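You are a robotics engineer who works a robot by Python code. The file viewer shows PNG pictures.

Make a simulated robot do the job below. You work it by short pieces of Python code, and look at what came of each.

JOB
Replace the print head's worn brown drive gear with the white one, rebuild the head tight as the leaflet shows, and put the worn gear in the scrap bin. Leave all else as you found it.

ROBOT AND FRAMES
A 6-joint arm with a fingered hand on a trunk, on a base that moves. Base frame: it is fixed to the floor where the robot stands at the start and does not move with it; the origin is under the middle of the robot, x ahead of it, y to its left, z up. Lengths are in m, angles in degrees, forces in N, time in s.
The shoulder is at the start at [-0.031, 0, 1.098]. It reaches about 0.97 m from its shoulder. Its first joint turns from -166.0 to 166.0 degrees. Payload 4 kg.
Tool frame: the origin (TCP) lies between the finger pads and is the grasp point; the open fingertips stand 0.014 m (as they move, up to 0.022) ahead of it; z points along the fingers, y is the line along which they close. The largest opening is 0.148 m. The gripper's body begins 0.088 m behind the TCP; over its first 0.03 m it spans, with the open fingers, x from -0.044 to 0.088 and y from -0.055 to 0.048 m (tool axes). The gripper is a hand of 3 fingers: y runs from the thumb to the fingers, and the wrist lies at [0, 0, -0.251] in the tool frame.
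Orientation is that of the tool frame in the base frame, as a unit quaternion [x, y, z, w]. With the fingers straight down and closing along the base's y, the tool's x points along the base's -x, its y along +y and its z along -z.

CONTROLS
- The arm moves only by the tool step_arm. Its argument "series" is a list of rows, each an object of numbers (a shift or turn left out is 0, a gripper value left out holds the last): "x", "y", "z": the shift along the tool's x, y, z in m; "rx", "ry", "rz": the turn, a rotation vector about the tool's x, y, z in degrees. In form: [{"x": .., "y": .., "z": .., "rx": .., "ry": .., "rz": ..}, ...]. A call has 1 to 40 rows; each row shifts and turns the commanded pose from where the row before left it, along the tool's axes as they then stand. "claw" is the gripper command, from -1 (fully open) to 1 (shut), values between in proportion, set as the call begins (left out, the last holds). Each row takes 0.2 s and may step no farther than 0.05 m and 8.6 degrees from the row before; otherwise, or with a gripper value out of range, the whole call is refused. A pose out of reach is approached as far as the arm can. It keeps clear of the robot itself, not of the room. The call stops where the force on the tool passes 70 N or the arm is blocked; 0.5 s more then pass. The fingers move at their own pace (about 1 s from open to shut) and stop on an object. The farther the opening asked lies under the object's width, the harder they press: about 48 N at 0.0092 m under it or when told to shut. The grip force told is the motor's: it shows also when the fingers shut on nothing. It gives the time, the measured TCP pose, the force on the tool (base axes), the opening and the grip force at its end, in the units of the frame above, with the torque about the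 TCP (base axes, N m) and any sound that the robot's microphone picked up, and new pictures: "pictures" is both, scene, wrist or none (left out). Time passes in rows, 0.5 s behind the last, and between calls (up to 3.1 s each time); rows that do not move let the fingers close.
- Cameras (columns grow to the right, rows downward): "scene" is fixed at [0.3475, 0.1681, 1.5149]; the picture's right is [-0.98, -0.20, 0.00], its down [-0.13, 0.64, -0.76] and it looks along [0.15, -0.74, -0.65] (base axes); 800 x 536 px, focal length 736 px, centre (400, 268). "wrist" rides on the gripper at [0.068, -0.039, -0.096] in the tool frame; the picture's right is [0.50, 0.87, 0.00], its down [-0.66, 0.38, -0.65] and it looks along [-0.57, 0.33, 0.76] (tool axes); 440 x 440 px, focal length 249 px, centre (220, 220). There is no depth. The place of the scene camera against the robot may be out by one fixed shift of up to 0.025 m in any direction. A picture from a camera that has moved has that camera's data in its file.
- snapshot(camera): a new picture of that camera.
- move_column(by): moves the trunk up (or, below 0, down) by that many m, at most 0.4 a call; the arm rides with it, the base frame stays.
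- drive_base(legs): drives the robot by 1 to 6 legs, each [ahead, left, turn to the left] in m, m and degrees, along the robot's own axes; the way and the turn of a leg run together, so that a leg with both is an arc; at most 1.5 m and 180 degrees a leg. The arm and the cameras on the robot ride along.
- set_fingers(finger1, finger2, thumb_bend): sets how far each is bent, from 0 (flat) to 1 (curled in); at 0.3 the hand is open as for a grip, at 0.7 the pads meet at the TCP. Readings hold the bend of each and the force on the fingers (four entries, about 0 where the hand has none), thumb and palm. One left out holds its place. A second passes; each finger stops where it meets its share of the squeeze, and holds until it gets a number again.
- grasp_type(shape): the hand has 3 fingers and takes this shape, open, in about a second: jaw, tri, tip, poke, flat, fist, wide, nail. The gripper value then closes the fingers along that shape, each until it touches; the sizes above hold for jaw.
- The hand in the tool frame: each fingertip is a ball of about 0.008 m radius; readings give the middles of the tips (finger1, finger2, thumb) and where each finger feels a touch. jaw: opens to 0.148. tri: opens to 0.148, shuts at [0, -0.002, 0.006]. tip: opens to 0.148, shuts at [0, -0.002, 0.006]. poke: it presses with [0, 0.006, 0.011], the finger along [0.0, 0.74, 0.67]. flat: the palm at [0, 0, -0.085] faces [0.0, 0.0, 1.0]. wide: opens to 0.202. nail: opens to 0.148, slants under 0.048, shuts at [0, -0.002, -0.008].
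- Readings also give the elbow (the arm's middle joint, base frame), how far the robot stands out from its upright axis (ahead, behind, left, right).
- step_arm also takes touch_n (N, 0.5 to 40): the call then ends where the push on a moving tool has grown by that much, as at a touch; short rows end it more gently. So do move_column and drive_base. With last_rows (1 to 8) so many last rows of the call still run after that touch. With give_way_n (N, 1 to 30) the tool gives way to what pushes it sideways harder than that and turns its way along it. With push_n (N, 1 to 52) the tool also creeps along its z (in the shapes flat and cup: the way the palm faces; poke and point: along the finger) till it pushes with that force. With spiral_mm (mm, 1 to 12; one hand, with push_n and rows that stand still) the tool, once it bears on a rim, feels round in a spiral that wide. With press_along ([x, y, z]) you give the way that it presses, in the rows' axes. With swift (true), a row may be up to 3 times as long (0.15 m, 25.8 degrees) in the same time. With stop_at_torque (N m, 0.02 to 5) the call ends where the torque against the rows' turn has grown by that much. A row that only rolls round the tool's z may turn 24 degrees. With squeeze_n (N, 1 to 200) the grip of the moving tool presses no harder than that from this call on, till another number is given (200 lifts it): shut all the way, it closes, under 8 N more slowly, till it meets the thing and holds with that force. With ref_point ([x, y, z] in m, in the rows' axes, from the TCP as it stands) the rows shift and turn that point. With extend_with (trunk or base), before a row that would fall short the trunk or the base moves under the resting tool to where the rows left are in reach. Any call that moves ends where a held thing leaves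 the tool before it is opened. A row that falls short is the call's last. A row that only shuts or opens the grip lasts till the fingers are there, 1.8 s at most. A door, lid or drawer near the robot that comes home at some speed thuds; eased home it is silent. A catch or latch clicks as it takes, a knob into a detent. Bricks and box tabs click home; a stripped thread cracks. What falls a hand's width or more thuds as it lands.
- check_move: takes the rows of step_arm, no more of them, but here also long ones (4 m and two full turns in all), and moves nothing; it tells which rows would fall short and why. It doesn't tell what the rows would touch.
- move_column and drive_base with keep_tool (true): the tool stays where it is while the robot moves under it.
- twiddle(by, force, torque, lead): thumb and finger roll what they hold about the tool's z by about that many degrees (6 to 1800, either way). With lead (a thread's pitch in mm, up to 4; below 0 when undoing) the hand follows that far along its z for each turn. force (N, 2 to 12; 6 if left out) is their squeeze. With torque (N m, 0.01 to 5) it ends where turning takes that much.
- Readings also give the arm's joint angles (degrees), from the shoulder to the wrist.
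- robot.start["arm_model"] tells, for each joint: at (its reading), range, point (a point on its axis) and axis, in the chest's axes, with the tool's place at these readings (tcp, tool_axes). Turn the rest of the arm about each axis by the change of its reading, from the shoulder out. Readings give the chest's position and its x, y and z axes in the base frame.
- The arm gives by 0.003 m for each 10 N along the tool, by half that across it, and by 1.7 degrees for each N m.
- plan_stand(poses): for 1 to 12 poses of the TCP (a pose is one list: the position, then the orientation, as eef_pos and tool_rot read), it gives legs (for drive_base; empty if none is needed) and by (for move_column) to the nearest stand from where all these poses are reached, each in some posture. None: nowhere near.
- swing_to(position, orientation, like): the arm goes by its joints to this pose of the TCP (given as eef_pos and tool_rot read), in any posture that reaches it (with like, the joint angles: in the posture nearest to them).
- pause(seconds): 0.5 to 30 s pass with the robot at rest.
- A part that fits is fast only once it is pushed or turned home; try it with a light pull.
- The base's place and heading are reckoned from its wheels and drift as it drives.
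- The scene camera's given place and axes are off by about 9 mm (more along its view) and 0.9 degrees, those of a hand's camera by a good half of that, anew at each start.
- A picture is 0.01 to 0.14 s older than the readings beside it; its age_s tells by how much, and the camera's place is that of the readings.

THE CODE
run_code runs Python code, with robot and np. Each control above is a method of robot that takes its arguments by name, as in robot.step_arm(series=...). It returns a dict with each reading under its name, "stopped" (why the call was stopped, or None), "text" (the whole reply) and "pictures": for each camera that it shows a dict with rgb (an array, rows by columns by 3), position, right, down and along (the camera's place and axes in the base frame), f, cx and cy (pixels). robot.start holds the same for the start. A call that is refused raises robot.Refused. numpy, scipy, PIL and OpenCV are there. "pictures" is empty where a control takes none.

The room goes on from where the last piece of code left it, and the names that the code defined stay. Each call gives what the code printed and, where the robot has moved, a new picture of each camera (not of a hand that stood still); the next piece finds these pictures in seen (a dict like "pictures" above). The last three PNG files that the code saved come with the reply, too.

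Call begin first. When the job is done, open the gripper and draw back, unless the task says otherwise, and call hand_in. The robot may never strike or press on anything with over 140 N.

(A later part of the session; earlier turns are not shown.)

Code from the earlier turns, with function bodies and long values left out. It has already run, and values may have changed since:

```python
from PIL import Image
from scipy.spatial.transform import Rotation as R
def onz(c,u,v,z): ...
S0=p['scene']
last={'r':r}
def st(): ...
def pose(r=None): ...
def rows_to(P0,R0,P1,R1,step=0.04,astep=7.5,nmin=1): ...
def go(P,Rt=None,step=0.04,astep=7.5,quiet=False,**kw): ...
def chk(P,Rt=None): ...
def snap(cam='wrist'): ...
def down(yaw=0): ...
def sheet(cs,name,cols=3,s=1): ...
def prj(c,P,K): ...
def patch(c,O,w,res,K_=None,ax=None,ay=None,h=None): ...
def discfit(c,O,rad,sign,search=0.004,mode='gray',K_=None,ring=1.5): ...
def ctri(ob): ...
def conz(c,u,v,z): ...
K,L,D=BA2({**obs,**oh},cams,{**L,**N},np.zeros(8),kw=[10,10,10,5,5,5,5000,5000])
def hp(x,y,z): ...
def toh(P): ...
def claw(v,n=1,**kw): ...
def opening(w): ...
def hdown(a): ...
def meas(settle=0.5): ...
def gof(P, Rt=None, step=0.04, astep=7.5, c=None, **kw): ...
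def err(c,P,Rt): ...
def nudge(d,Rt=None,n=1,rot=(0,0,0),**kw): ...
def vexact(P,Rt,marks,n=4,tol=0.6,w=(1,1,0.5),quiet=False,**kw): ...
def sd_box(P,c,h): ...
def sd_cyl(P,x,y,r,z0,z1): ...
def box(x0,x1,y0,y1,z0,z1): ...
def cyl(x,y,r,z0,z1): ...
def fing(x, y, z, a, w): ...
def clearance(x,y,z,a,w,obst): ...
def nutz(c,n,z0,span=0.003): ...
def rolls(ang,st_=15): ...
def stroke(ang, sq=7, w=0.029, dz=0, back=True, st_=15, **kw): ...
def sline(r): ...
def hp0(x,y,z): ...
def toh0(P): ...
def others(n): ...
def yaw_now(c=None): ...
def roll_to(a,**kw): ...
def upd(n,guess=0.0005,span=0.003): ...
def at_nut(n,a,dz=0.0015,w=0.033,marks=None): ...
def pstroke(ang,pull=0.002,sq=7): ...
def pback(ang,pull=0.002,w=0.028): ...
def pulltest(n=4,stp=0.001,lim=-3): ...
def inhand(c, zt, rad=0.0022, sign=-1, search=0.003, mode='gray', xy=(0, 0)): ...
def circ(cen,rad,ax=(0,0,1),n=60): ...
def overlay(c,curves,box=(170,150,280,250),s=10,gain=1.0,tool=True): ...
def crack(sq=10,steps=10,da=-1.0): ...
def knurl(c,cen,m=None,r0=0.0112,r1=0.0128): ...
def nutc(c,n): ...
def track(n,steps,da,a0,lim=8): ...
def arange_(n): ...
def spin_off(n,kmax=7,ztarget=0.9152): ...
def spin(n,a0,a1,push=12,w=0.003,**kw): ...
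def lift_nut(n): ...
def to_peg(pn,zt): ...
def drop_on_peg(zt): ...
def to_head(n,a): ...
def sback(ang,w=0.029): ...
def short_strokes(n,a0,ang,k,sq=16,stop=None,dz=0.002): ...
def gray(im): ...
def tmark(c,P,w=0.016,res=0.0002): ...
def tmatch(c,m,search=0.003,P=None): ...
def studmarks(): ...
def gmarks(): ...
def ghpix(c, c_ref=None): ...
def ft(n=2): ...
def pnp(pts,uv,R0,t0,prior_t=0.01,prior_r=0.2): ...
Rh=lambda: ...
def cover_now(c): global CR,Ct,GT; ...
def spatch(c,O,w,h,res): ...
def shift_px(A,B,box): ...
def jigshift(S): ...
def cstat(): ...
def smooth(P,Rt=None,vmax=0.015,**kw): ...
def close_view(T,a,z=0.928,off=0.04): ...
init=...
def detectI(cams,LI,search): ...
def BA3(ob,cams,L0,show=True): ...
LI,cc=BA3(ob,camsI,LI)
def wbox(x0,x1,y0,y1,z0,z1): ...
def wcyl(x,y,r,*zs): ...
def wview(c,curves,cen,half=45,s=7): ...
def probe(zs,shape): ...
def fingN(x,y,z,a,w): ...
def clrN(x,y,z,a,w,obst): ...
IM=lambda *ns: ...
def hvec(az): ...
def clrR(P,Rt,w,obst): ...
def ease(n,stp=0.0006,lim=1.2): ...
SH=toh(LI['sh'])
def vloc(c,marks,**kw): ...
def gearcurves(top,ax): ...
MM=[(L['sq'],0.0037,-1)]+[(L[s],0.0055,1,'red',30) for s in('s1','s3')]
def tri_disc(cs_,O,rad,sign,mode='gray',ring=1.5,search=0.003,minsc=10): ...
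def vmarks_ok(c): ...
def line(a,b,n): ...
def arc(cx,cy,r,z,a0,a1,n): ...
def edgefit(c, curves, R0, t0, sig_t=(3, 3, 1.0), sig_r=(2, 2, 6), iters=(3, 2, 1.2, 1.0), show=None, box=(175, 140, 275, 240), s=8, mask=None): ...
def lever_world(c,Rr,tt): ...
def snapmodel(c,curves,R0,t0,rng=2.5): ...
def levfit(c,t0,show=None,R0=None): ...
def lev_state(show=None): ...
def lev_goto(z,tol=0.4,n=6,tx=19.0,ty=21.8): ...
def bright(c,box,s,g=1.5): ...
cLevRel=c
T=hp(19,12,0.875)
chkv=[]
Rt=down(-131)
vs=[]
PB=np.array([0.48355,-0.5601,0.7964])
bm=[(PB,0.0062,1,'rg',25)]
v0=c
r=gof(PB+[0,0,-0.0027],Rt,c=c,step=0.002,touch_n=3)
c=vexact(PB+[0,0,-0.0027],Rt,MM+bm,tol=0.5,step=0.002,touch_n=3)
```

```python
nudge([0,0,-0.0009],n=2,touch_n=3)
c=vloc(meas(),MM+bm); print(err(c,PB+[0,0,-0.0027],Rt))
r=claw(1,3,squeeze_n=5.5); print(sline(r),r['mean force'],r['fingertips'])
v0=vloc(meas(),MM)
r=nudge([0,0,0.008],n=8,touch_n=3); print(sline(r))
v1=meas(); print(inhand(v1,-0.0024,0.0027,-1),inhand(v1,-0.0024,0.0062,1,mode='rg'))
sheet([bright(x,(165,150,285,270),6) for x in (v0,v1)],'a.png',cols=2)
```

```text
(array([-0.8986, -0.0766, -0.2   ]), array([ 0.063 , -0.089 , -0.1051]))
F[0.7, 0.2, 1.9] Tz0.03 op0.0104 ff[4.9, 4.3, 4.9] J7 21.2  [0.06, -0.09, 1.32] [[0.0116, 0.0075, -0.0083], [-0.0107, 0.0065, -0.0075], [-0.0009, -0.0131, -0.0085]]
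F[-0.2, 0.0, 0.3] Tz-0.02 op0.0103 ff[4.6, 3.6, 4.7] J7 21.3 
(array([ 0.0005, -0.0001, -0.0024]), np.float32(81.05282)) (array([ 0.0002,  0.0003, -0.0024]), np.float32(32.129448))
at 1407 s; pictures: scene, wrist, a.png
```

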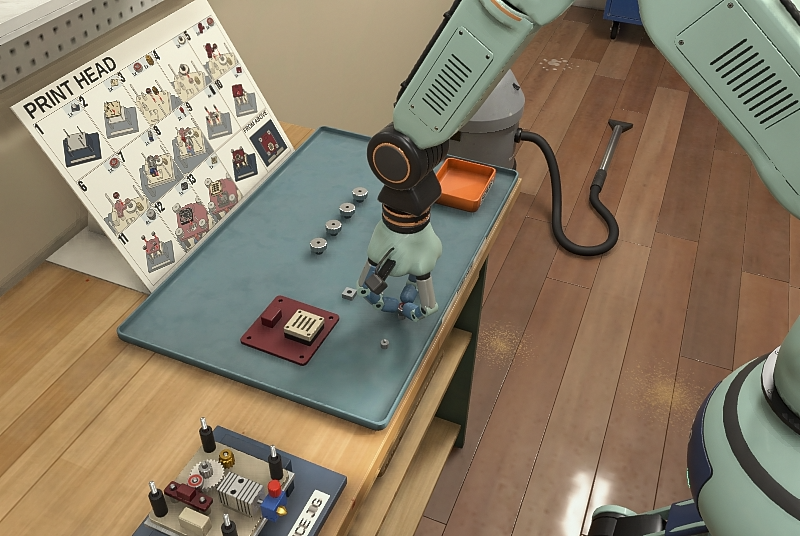

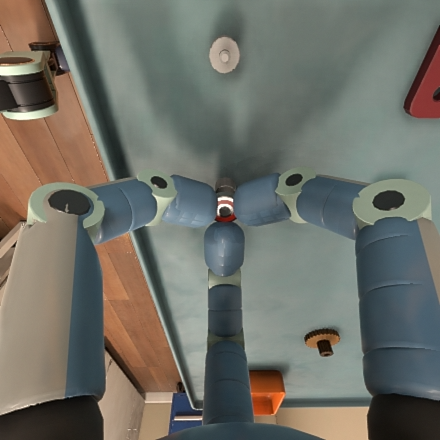

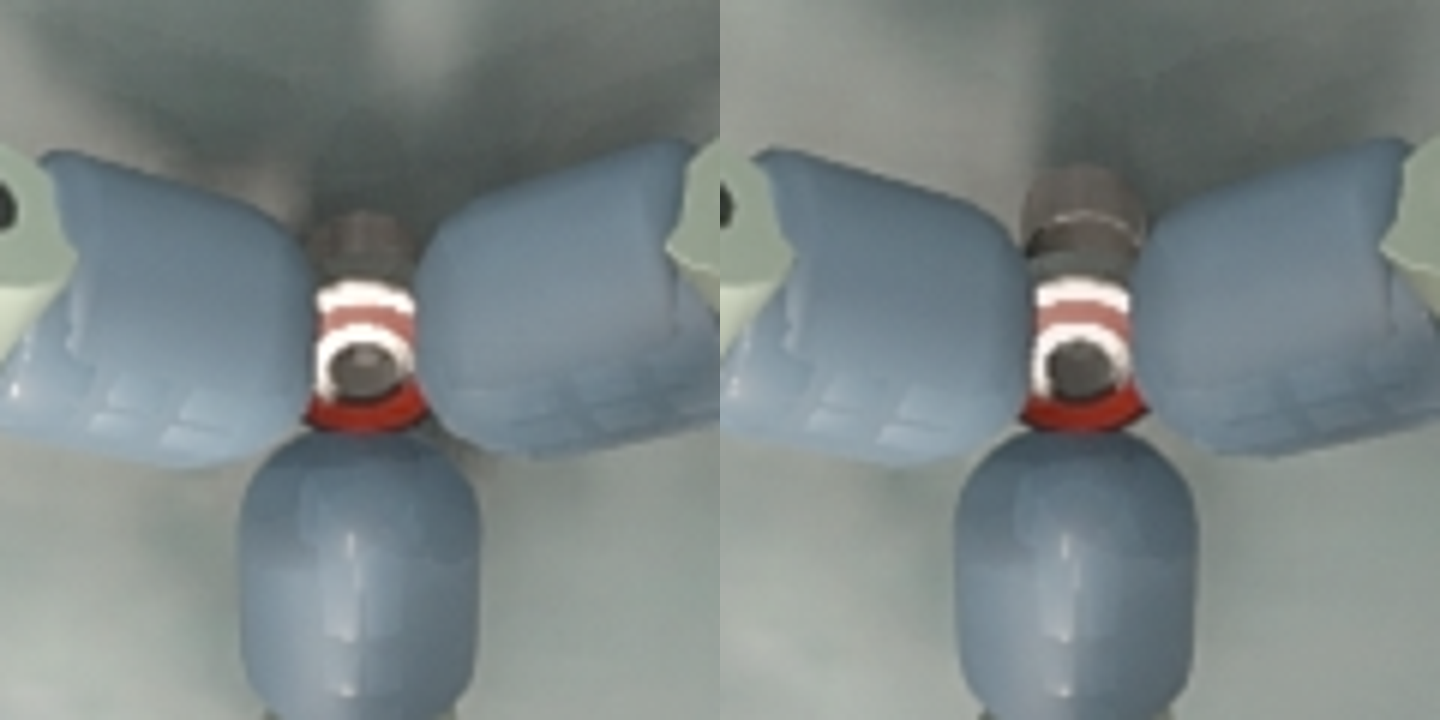

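```python
nudge([0,0,0.03],n=3)
smooth([0.50,-0.52,0.95],down(-125),vmax=0.03)
smooth([0.58,-0.33,0.96],hdown(-40),vmax=0.03)
print(SH,toh(SH))
Rb=hdown(-20)
smooth(np.r_[SH[:2],0.93],Rb,vmax=0.025)
MB=IM('h1','h2','pin','lp1')
c=vloc(meas(),MB); print(c.get('nv'),toh(c['P']),inhand(c,-0.0024,0.0027,-1),sline(st()))
v0=c
c=vexact(np.r_[SH[:2],0.903],Rb,MB,tol=0.7,step=0.008,touch_n=3); print(toh(c['P']),inhand(c,-0.0024,0.0027,-1))
sheet([bright(x,(135,105,315,285),4) for x in (v0,c)],'a.png',cols=2)
```

```text
[20.0377 -7.877   0.8867] [20583.1925 -3660.0903     0.8867]
STOP stopped in row 1: the held thing left the tool; the commanded pose is now the measured one
None [ 182.2238 -168.3285    0.9547] None F[-0.1, 0.2, -0.8] Tz0.01 op0.0000 ff[0.0, 0.1, 0.0] J7 -37.9 
err mm [-19270.7342   7339.6496     35.6428] [  1.1033  -7.5939 -19.802 ] nv None
[ 238.857  -292.6485    0.9386] None
at 1579 s; pictures: scene, wrist, a.png
```

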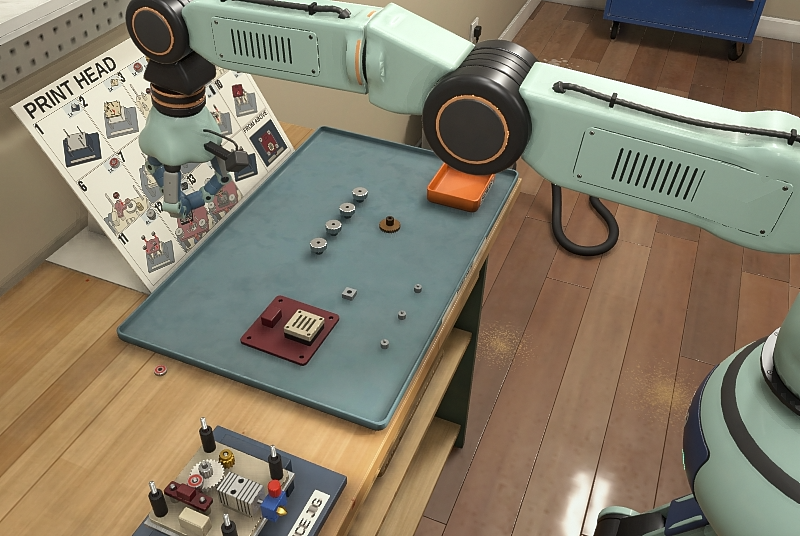

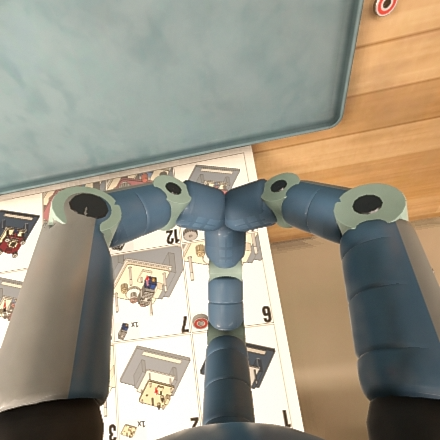

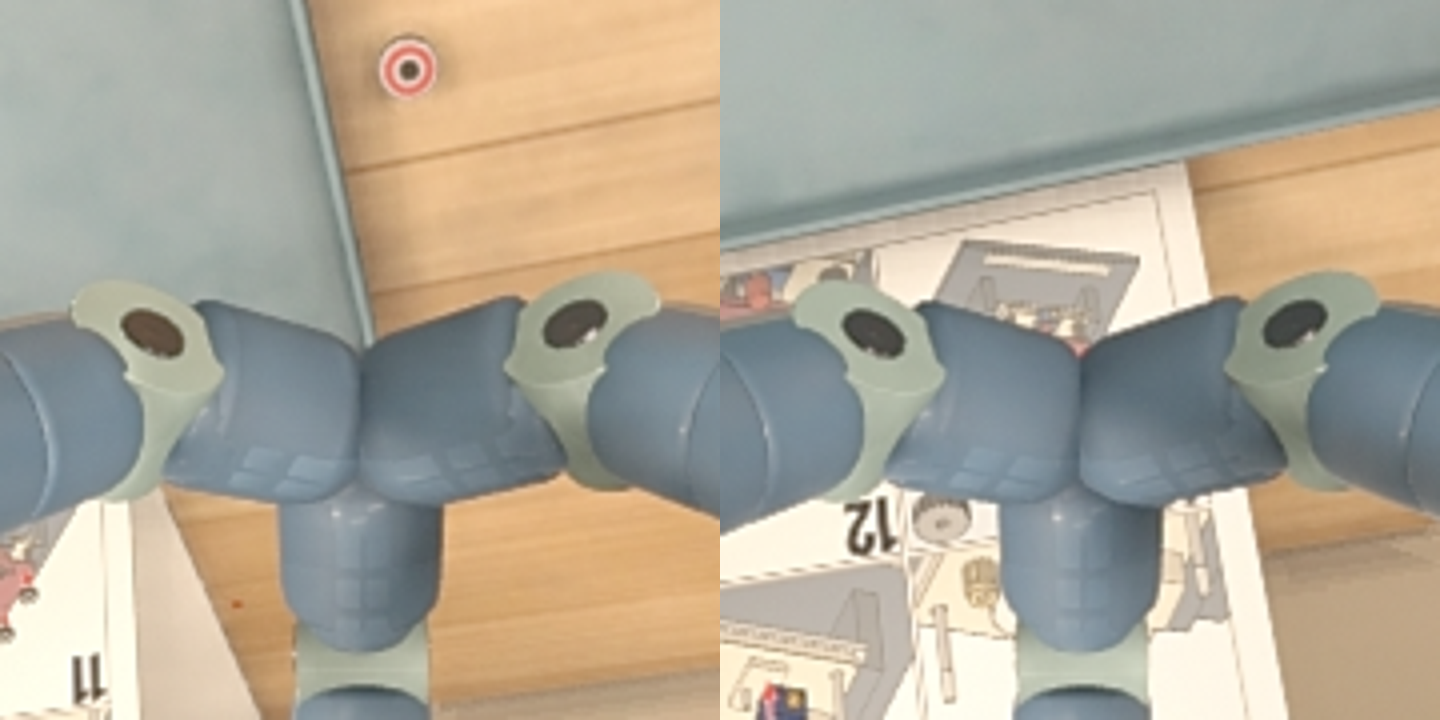

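```python
print(st()['text'])
_rows_to=rows_to
def rows_to(P0,R0,P,Rt,*a,**k):
    P=np.array(P,float); assert 0.3<P[0]<0.9 and -1.05<P[1]<0.05 and 0.77<P[2]<1.3, ('target out of bounds',P)
    return _rows_to(P0,R0,P,Rt,*a,**k)
_smooth=smooth
def smooth(P,Rt=None,**k):
    P=np.array(P,float); assert 0.3<P[0]<0.9 and -1.05<P[1]<0.05 and 0.77<P[2]<1.3, ('target out of bounds',P)
    return _smooth(P,Rt,**k)
SHW=hp(*SH); print(SHW)
S=snap('scene'); print(jigshift(S))
print('bearing',onz(S,160,370,0.783))
for box in [(25,90,110,130),(125,225,185,285),(240,110,290,170),(120,315,160,345)]: print(box,shift_px(S0,S,box))
sheet([S0,S],'a.png',cols=2)
```

```text
time: 1579.2
eef_pos: [0.7674, -0.5383, 0.9384]
tool_rot: [0.432, 0.899, 0.028, 0.061]
ft_force: [0.7, 0.2, 0.3]
mean force: [0.18, -0.08, 0.02]
wrist_torque: [0.01, 0.02, -0.02]
opening: 0.0
grasp_force: 5.1
shape: nail
bend: [0.75, 0.75, 0.64]
finger forces: [0.0, 0.0, 0.0, 0.0, 0.0, 0.0]
fingertips: [[0.0059, 0.0028, -0.008], [-0.0059, 0.0045, -0.0079], [-0.0003, -0.0072, -0.0078]]
joint angles: [-0.5, 70.2, 0.0, 13.8, 1.0, 80.6, -48.6]
elbow: [0.391, -0.4755, 1.1607]
trunk travel left (down, up): [-0.271, 0.046]
robot x, y, heading: [0.052, -0.4226, -10.5]
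stands out: [0.785, 0.281, 0.362, 0.26]
chest position: [-0.0054, -0.4101, 1.1258]
chest axes: [[0.9747, -0.1769, -0.1365], [0.1786, 0.9839, 0.0], [0.1343, -0.0244, 0.9906]]
[ 0.6091 -0.2148  0.8867]
[([-2.5, 0.6], 0.96), ([-3.1, 0.9], 0.97)]
bearing [ 0.7851 -0.4024  0.783 ]
(25, 90, 110, 130) (np.float64(0.0), np.float64(0.0), 1.0)
(125, 225, 185, 285) (np.float64(0.0), np.float64(0.0), 0.99)
(240, 110, 290, 170) (np.float64(0.0), np.float64(0.0), 0.98)
(120, 315, 160, 345) (np.float64(0.0), np.float64(0.0), 1.0)
at 1579 s; pictures: a.png
```

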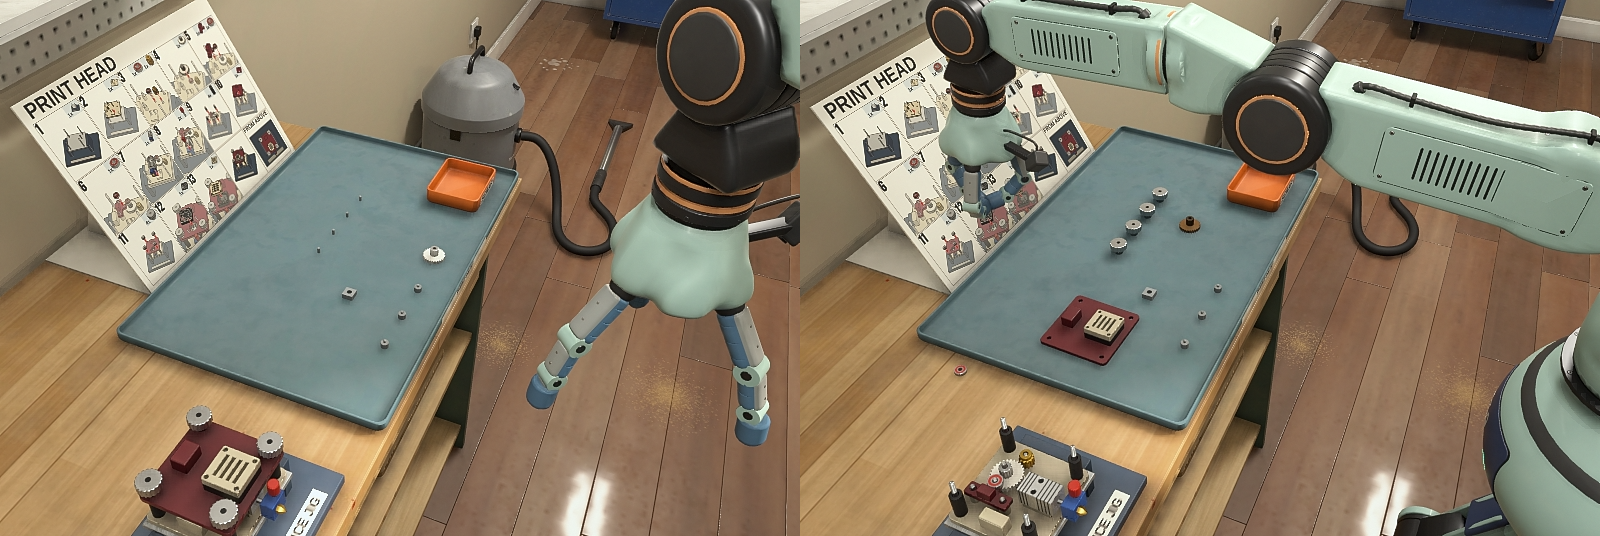

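```python
P0=pose()[0]
r=nudge([-0.03,0,0.005],n=3,touch_n=5); print(P0,r['eef_pos'],r['joint angles'],r['stopped'])
print(r['text'][:400])
```

```text
[ 0.7674 -0.5383  0.9384] [0.7366, -0.538, 0.9438] [-0.1, 54.8, 0.0, 45.0, 1.2, 64.9, -49.4] None
time: 1580.9
eef_pos: [0.7366, -0.538, 0.9438]
tool_rot: [0.432, 0.899, 0.027, 0.062]
ft_force: [0.2, -0.6, 0.8]
wrist_torque: [0.01, -0.01, 0.0]
opening: 0.0
grasp_force: 6.0
shape: nail
bend: [0.75, 0.75, 0.64]
finger forces: [0.0, 0.1, 0.1, 0.0, 0.1, 0.1]
fingertips: [[0.0059, 0.0028, -0.008], [-0.0059, 0.0045, -0.0079], [-0.0003, -0.0072, -0.0078]]
joint angles: [-0.1, 54.8, 0.0, 45.0, 1.2, 64
at 1581 s; pictures: scene, wrist
```

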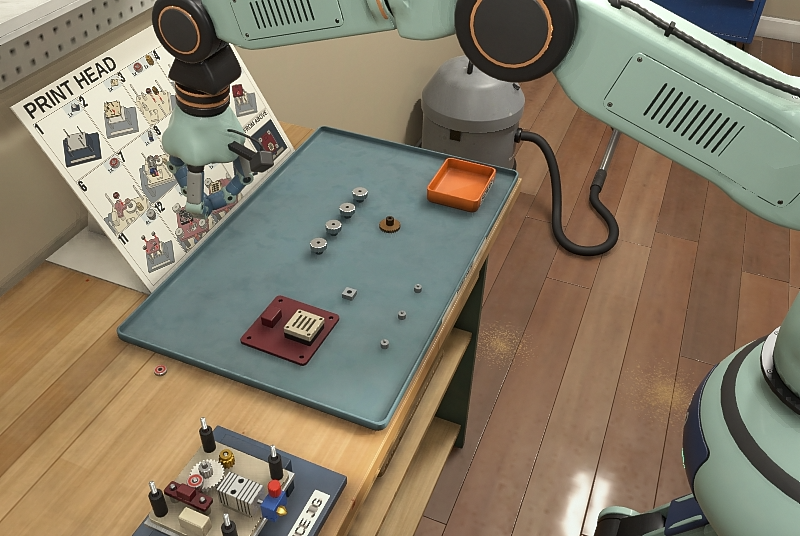

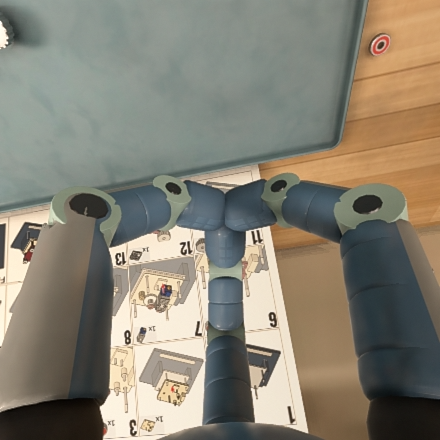

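```python
print(yaw_now())
smooth([0.69,-0.45,0.93],hdown(-40),vmax=0.02)
claw(opening(0.06),2)
v0=meas(); print(st()['joint angles'],st()['chest position'],st()['chest axes'],st()['trunk travel left (down, up)'])
for a in (-30,-60,0,30):
    ps=robot.plan_stand(poses=[[0.78,-0.40,z]+list(map(float,hdown(a).as_quat())) for z in (0.778,0.83)]); print(a,{k:v for k,v in ps.items() if k not in('pictures',)})
```

```text
-40.140272226131586
[-7.5, 49.3, 0.0, 55.5, -1.3, 66.8, -41.1] [-0.0072, -0.4083, 1.1164] [[0.9737, -0.1767, -0.1439], [0.1786, 0.9839, 0.0], [0.1416, -0.0257, 0.9896]] [-0.264, 0.053]
-30 {'stopped': None, 'text': 'legs: [[0.15, 0.15, 0.0]]\nby: 0.0', 'legs': [[0.15, 0.15, 0.0]], 'by': 0.0}
-60 {'stopped': None, 'text': 'legs: [[0.15, 0.15, 0.0]]\nby: 0.0', 'legs': [[0.15, 0.15, 0.0]], 'by': 0.0}
0 {'stopped': None, 'text': 'legs: [[0.15, 0.15, 0.0]]\nby: 0.0', 'legs': [[0.15, 0.15, 0.0]], 'by': 0.0}
30 {'stopped': None, 'text': 'legs: [[0.15, 0.15, 0.0]]\nby: 0.0', 'legs': [[0.15, 0.15, 0.0]], 'by': 0.0}
at 1585 s; pictures: scene, wrist
```

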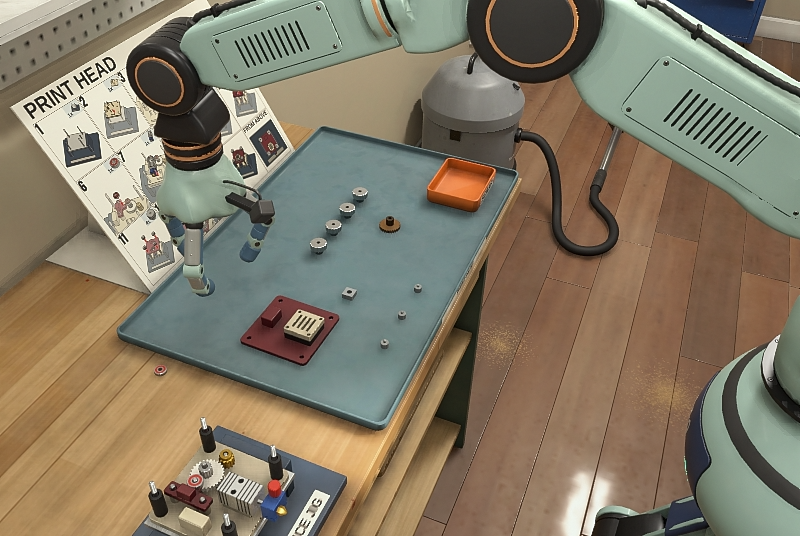

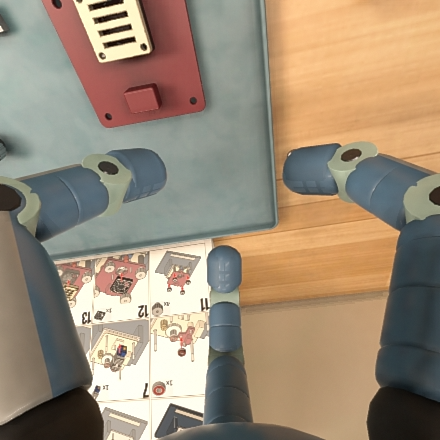

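```python
claw(opening(0.0735),2)
vs=[]
for P_,a in (((0.70,-0.41,0.90),-35),((0.70,-0.38,0.90),-15),((0.69,-0.43,0.88),-10)):
    smooth(P_,hdown(a),vmax=0.02); vs.append(meas())
sheet(vs,'a.png',cols=3)
O=np.array([0.777,-0.402,0.783])
for c in vs: print(prj(c,O,K))
chk([0.777,-0.402,0.779],hdown(-30))
```

```text
[250.6845 192.4557]
[195.7088 196.6612]
[236.3602 219.333 ]
would fall short: row 2, 3 (row 2: the arm is stretched; short by 0.006 m and 1.0 degrees; no clear posture reaches the last pose from here; it does with the base 0.1 m ahead and 0.0 to the left; it does with the tool turned by [2.0, -30.0, 0.0] degrees about the base axes; with extend_with the robot looks for a place from which the rows are in reach)
fingertips at the last pose, as now bent (base frame): [[0.762, -0.36, 0.772], [0.821, -0.411, 0.772], [0.747, -0.436, 0.772]]
at 1591 s; pictures: scene, wrist, a.png
```

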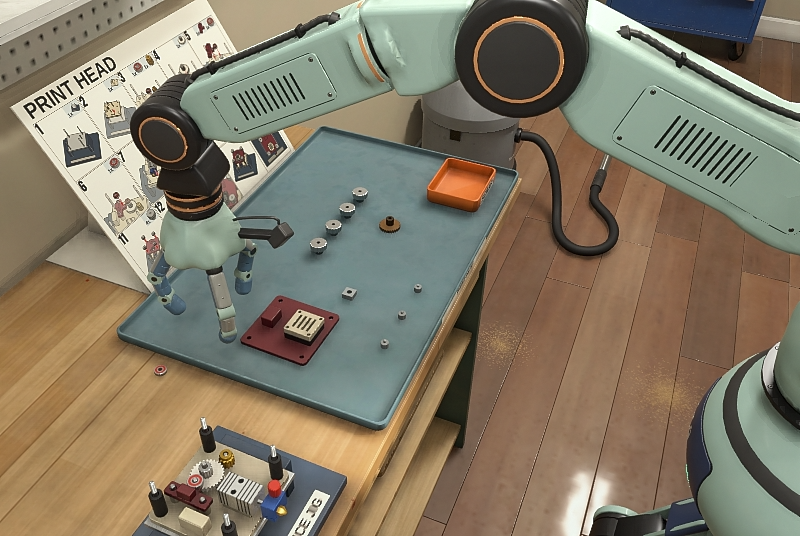

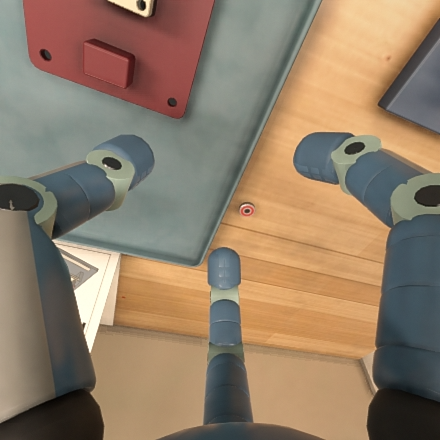

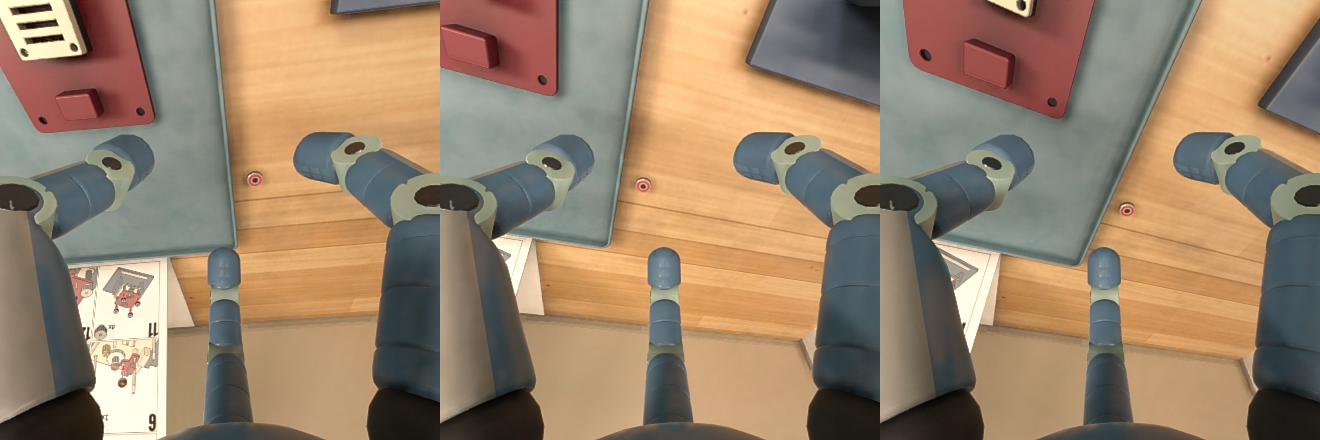

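```python
O,e=ctri([(vs[0],254.7,180.2),(vs[1],203.3,186),(vs[2],247,210.8)]); print(O,e)
O,e=tri_disc(vs,O,0.0062,1,mode='rg',search=0.003); print(O,e); BF=O.copy()
# rim edge (outer foot) and rim corner
for c,pts_ in ((vs[0],[(226,150),(231,200),(237,243)]),(vs[1],[(187,140),(181,190),(174,240)])):
    print([np.round(conz(c,u,v,0.785),4).tolist() for u,v in pts_])
S=snap('scene')
print('bench edge',[np.round(onz(S0,u,v,0.778),3).tolist() for u,v in ((345,500),(385,440),(460,300),(522,180))])
print(robot.start['text'][:1500])
ims=[patch(c,BF,0.12,0.0002) for c in vs]; sheet(ims,'a.png',cols=3)
```

```text
[ 0.7615 -0.3946  0.7866] [0.4, 0.5, 0.2]
[ 0.7615 -0.3944  0.7872] [0.2, 0.2, 0.1]
[[0.7243, -0.4132, 0.785], [0.7788, -0.4234, 0.785], [0.8425, -0.4334, 0.785]]
[[0.7156, -0.4086, 0.785], [0.768, -0.4165, 0.785], [0.8399, -0.4285, 0.785]]
bench edge [[0.499, -0.268, 0.778], [0.473, -0.356, 0.778], [0.418, -0.619, 0.778], [0.353, -0.952, 0.778]]
time: 0.0
eef_pos: [0.2414, -0.2471, 1.0894]
tool_rot: [0.0, 1.0, 0.0, 0.0]
ft_force: [-0.2, 1.0, -0.4]
wrist_torque: [-0.01, -0.01, 0.03]
opening: 0.148
grasp_force: 0.1
shape: jaw
bend: [0.3, 0.3, 0.3]
finger forces: [0.0, 0.0, 0.0, 0.0, 0.0, 0.1]
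fingertips: [[0.071, 0.0413, 0.0059], [-0.0711, 0.0409, 0.0051], [-0.0001, -0.0822, 0.0057]]
joint angles: [47.0, -5.1, 0.0, 117.4, 7.4, 61.8, -140.1]
elbow: [0.0318, -0.0031, 1.4721]
trunk travel left (down, up): [-0.25, 0.067]
robot x, y, heading: [-0.0009, 0.0054, -0.0]
stands out: [0.324, 0.293, 0.362, 0.339]
chest position: [-0.061, -0.0004, 1.1037]
chest axes: [[0.988, 0.0, -0.1542], [0.0, 1.0, 0.0], [0.1542, 0.0, 0.988]]
at 1591 s; pictures: a.png
```

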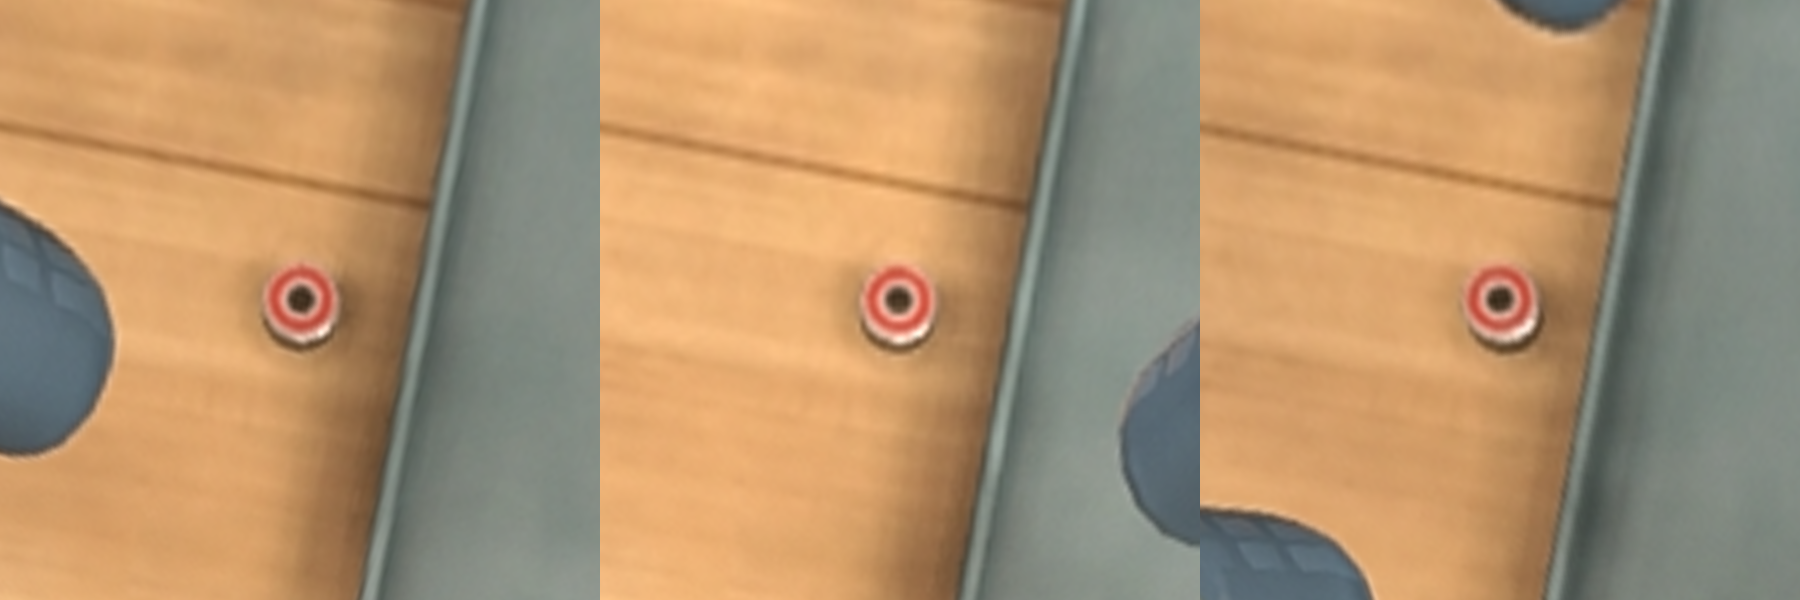

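```python
print('jig corner',conz(vs[1],307,68,0.79),conz(vs[2],378,103,0.79),ctri([(vs[1],306.5,67),(vs[2],378,103)]))
print('jig edge',conz(vs[1],438,103,0.79),conz(vs[1],331,2,0.79))
print('rim corner',ctri([(vs[0],236,246),(vs[1],171,245),(vs[2],205,265)]))
r=robot.grasp_type(shape='poke'); last['r']=r; print(r['fingertips'],r['bend'])
def tilted(a,t):
    return R.from_rotvec(np.radians(t)*np.array([0,-1,0]))*hdown(a)
for t in (8,12,16):
    print(t,tilted(-30,t).apply([0,0,1])); chk(BF+[0,0,0.014],tilted(-30,t))
chk([0.695,-0.35,0.782],hdown(-30))
c=meas(); Image.fromarray(c['rgb']).resize((880,880),Image.LANCZOS).save('a.png')
```

```text
jig corner [ 0.6563 -0.321   0.79  ] [ 0.6516 -0.3254  0.79  ] (array([ 0.6559, -0.3172,  0.7772]), [1.8, 1.8])
jig edge [ 0.6746 -0.2122  0.79  ] [ 0.6207 -0.3161  0.79  ]
rim corner (array([ 0.8211, -0.4287,  0.8101]), [1.8, 1.7, 0.6])
[[0.0147, 0.008, -0.0307], [-0.0155, 0.008, -0.031], [-0.0004, 0.0021, 0.0052]] [0.78, 0.79, 0.93]
8 [ 0.1392  0.     -0.9903]
every row is in reach
fingertips at the last pose, as now bent (base frame): [[0.751, -0.378, 0.83], [0.774, -0.398, 0.833], [0.764, -0.393, 0.795]]
12 [ 0.2079 -0.     -0.9781]
every row is in reach
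fingertips at the last pose, as now bent (base frame): [[0.749, -0.378, 0.829], [0.771, -0.398, 0.834], [0.764, -0.393, 0.795]]
16 [ 0.2756  0.     -0.9613]
every row is in reach
fingertips at the last pose, as now bent (base frame): [[0.747, -0.378, 0.828], [0.769, -0.398, 0.835], [0.765, -0.393, 0.795]]
every row is in reach
fingertips at the last pose, as now bent (base frame): [[0.689, -0.334, 0.812], [0.712, -0.354, 0.812], [0.696, -0.349, 0.775]]
at 1593 s; pictures: scene, wrist, a.png
```

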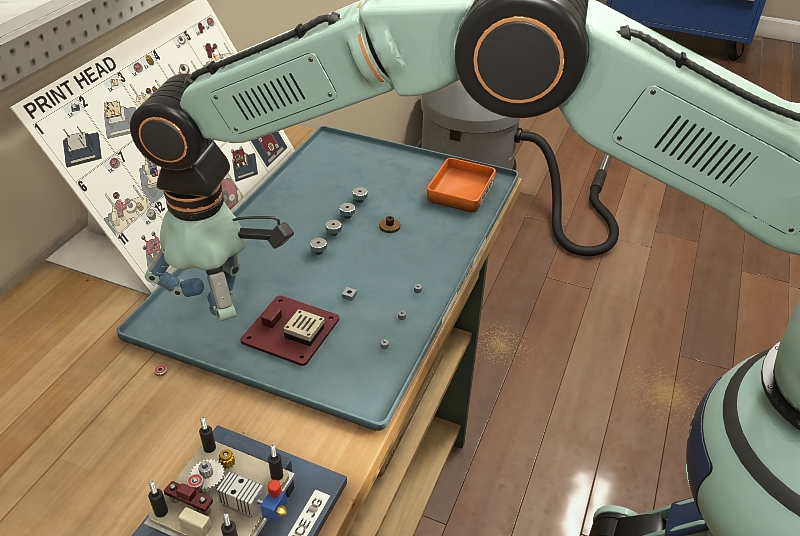

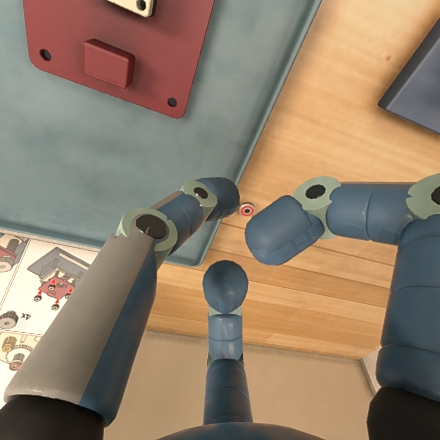

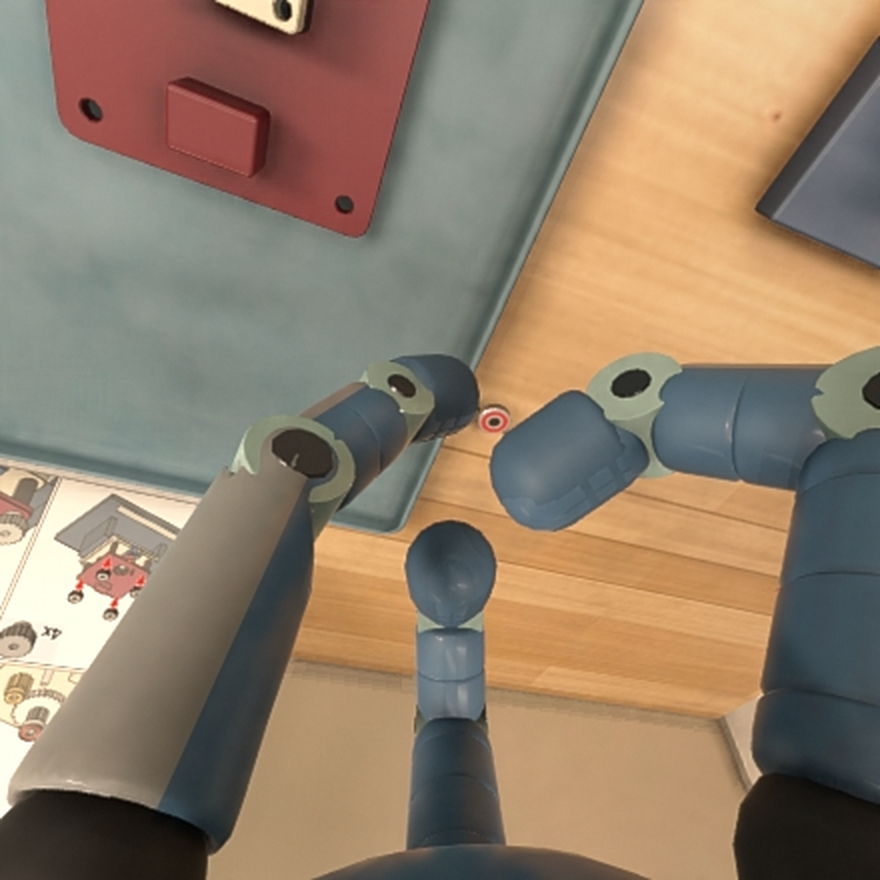

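```python
Rp=tilted(-100,10); TB=np.array([-0.0004,0.0021,0.0052])
smooth([0.70,-0.40,0.88],hdown(-100),vmax=0.02)
def ballpose(B): return np.array(B)-Rp.apply(TB)
smooth(ballpose(BF+[0,0,0.04]),Rp,vmax=0.012,touch_n=4)
v0=meas(); print(st()['joint angles'],st()['fingertips'])
o=discfit(v0,BF,0.0062,1,search=0.004,mode='rg'); print(o)
c=vexact(ballpose(BF+[0,0,0.018]),Rp,[],tol=0.8,step=0.005,touch_n=3)
o=discfit(c,BF,0.0062,1,search=0.004,mode='rg'); print(o)
sheet([bright(x,(135,105,315,285),4) for x in (v0,c)],'a.png',cols=2)
```

```text
[-11.9, 62.5, 0.0, 43.9, -2.3, 55.3, 24.0] [[0.016, 0.0091, -0.0338], [-0.0173, 0.0089, -0.0323], [-0.0001, -0.0002, 0.0068]]
(array([218.1918, 163.9969]), array([ 0.7623, -0.3934,  0.7872]), np.float32(58.816425))
err mm [ 0.1256  0.0948 -1.4782] [-0.0204 -0.1473 -0.0464] nv None
(array([223.434 , 180.6775]), array([ 0.7623, -0.3909,  0.7872]), np.float32(15.555178))
at 1608 s; pictures: scene, wrist, a.png
```

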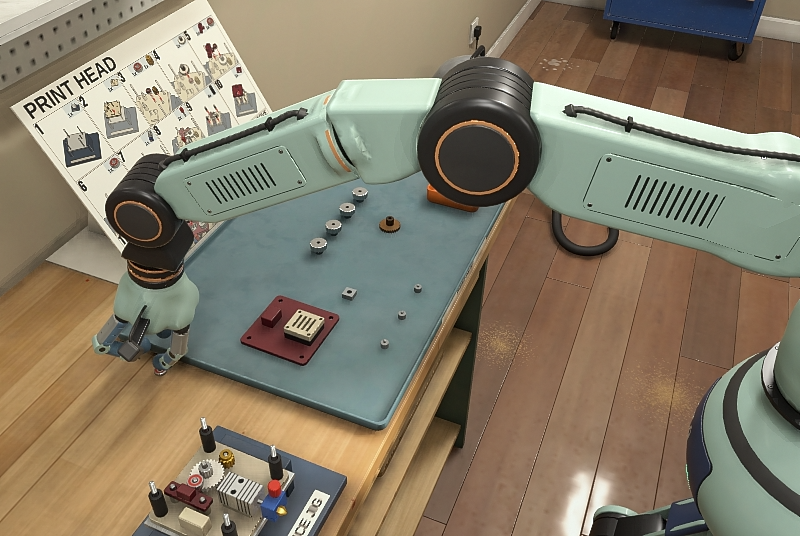

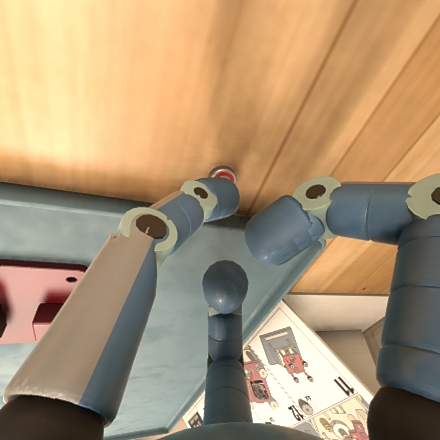

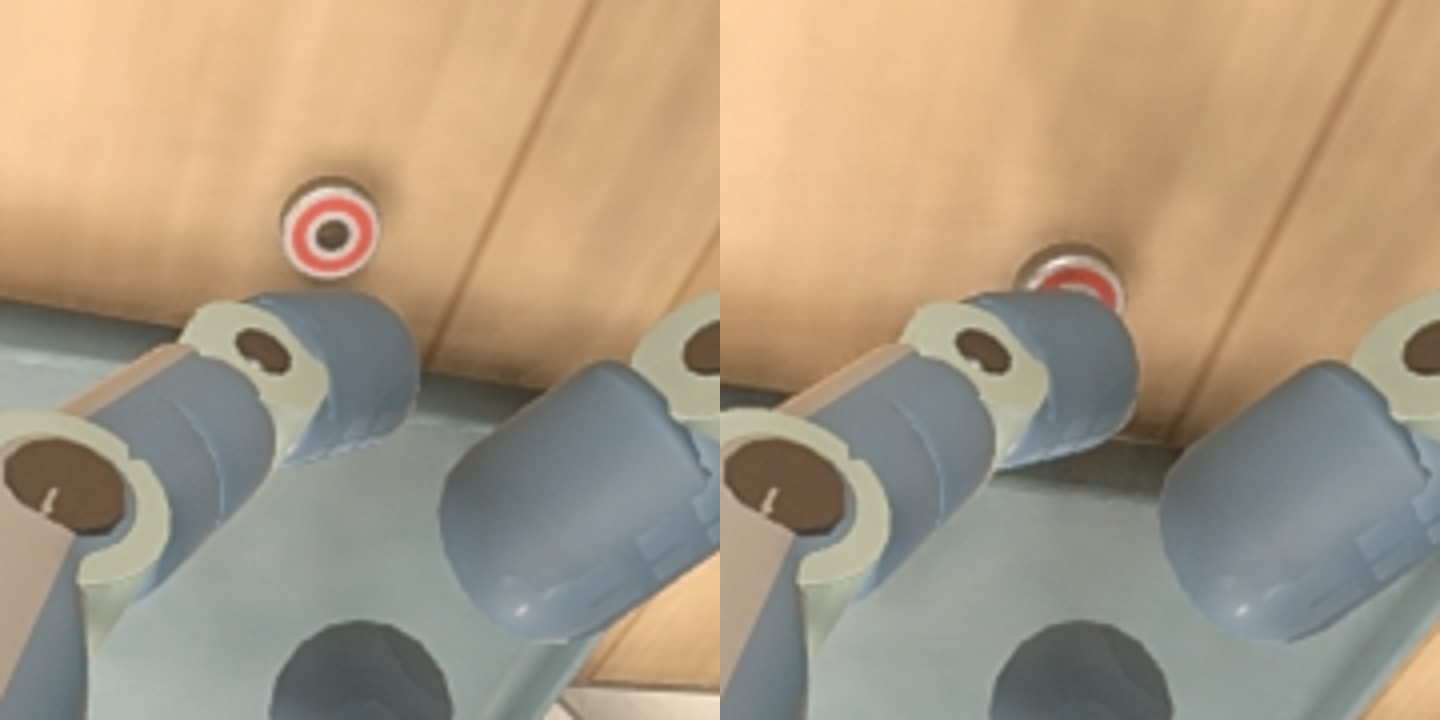

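```python
TB=np.array([-0.0001,-0.0002,0.0068]); BF=np.array([0.7621,-0.3936,0.7868])
c=vexact(ballpose(BF+[0,0,0.013]),Rp,[],tol=0.8,step=0.003,touch_n=3)
r=nudge([0,0,-0.008],n=10,touch_n=2.5); print(sline(r),r.get('touch'),np.array(r['eef_pos'])+Rp.apply(r['fingertips'][2]))
r=robot.pause(seconds=0.5); print(r['mean force'])
v0=meas()
if r['mean force'][2]>0.8:
    dv=np.array([0.703,-0.352,0])-np.r_[BF[:2],0]; print(np.linalg.norm(dv)); u_=dv/np.linalg.norm(dv)
    r=nudge(u_*0.02,n=10,push_n=2.5,press_along=[float(x) for x in Rp.inv().apply([0,0,-1])]); print(sline(r),r.get('touch'),np.array(r['eef_pos'])+Rp.apply(r['fingertips'][2]))
c=meas(); print(st()['mean force'])
sheet([bright(x,(135,105,315,285),4) for x in (v0,c)],'a.png',cols=2)
```

```text
err mm [-0.1824 -1.507  -0.0508] [ 0.0515 -0.2023  0.0199] nv None
F[0.9, -0.1, 0.6] Tz0.01 op0.0000 ff[0.0, 0.0, 1.2] J7 23.9 stopped in row 10: the force on the tool changed by as much as was asked; the commanded pose now lies on the row's line, as far along as the tool got [None, None, [-0.005, 0.0013, 0.0147]] [ 0.7628 -0.3966  0.7928]
[0.46, 0.24, 1.16]
0.07227288564876877
F[0.2, 0.0, 3.4] Tz-0.02 op0.0000 ff[0.0, 0.0, 2.9] J7 25.4  [None, None, [-0.0046, 0.0002, 0.0152]] [ 0.7465 -0.3846  0.7928]
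[0.42, -0.04, 2.98]
at 1619 s; pictures: scene, wrist, a.png
```

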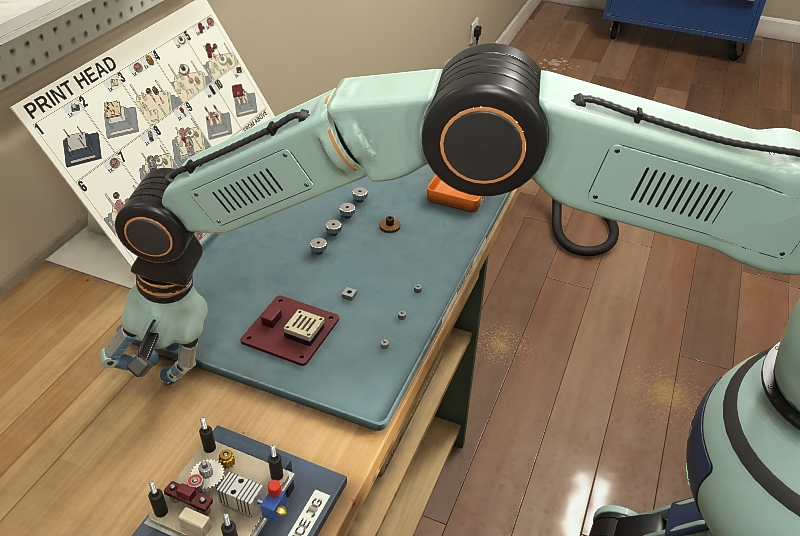

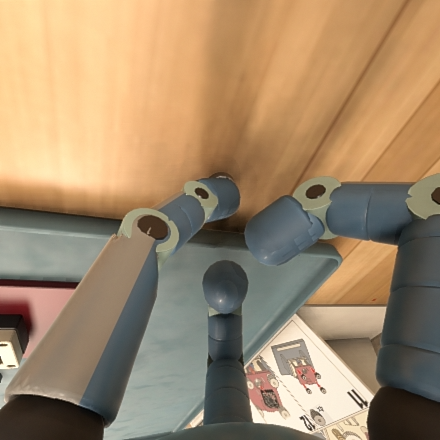

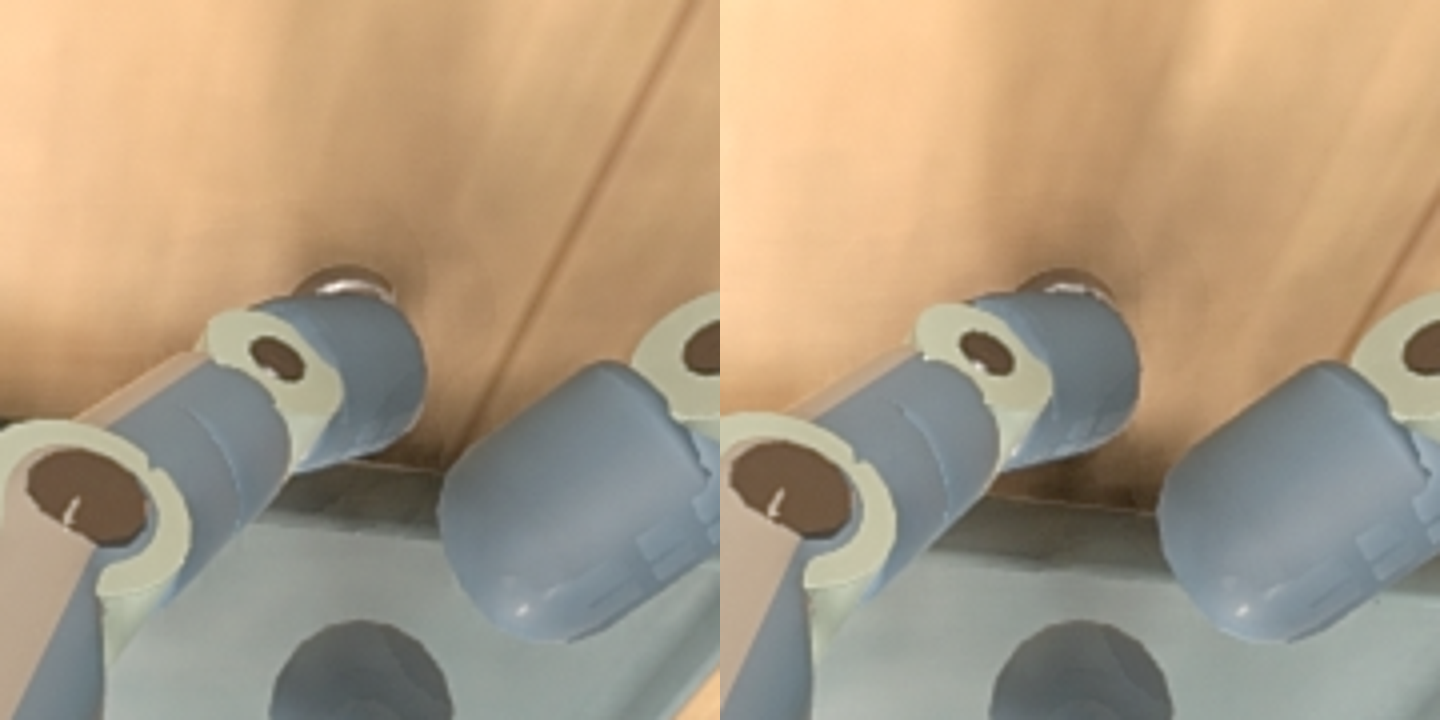

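```python
r=nudge(u_*0.052,n=22,push_n=2.5,press_along=[float(x) for x in Rp.inv().apply([0,0,-1])]); print(sline(r),r.get('touch'),np.array(r['eef_pos'])+Rp.apply(r['fingertips'][2]))
v0=meas()
r=nudge([0,0,0.008],n=4); r=nudge([0,0,0.05],n=3)
c=meas()
sheet([bright(x,(135,105,315,285),4) for x in (v0,c)],'a.png',cols=2)
```

```text
F[0.4, -0.2, 2.6] Tz0.04 op0.0000 ff[0.1, 0.0, 2.2] J7 29.9  [None, None, [-0.0054, -0.0004, 0.0148]] [ 0.7026 -0.3524  0.7922]
at 1627 s; pictures: scene, wrist, a.png
```

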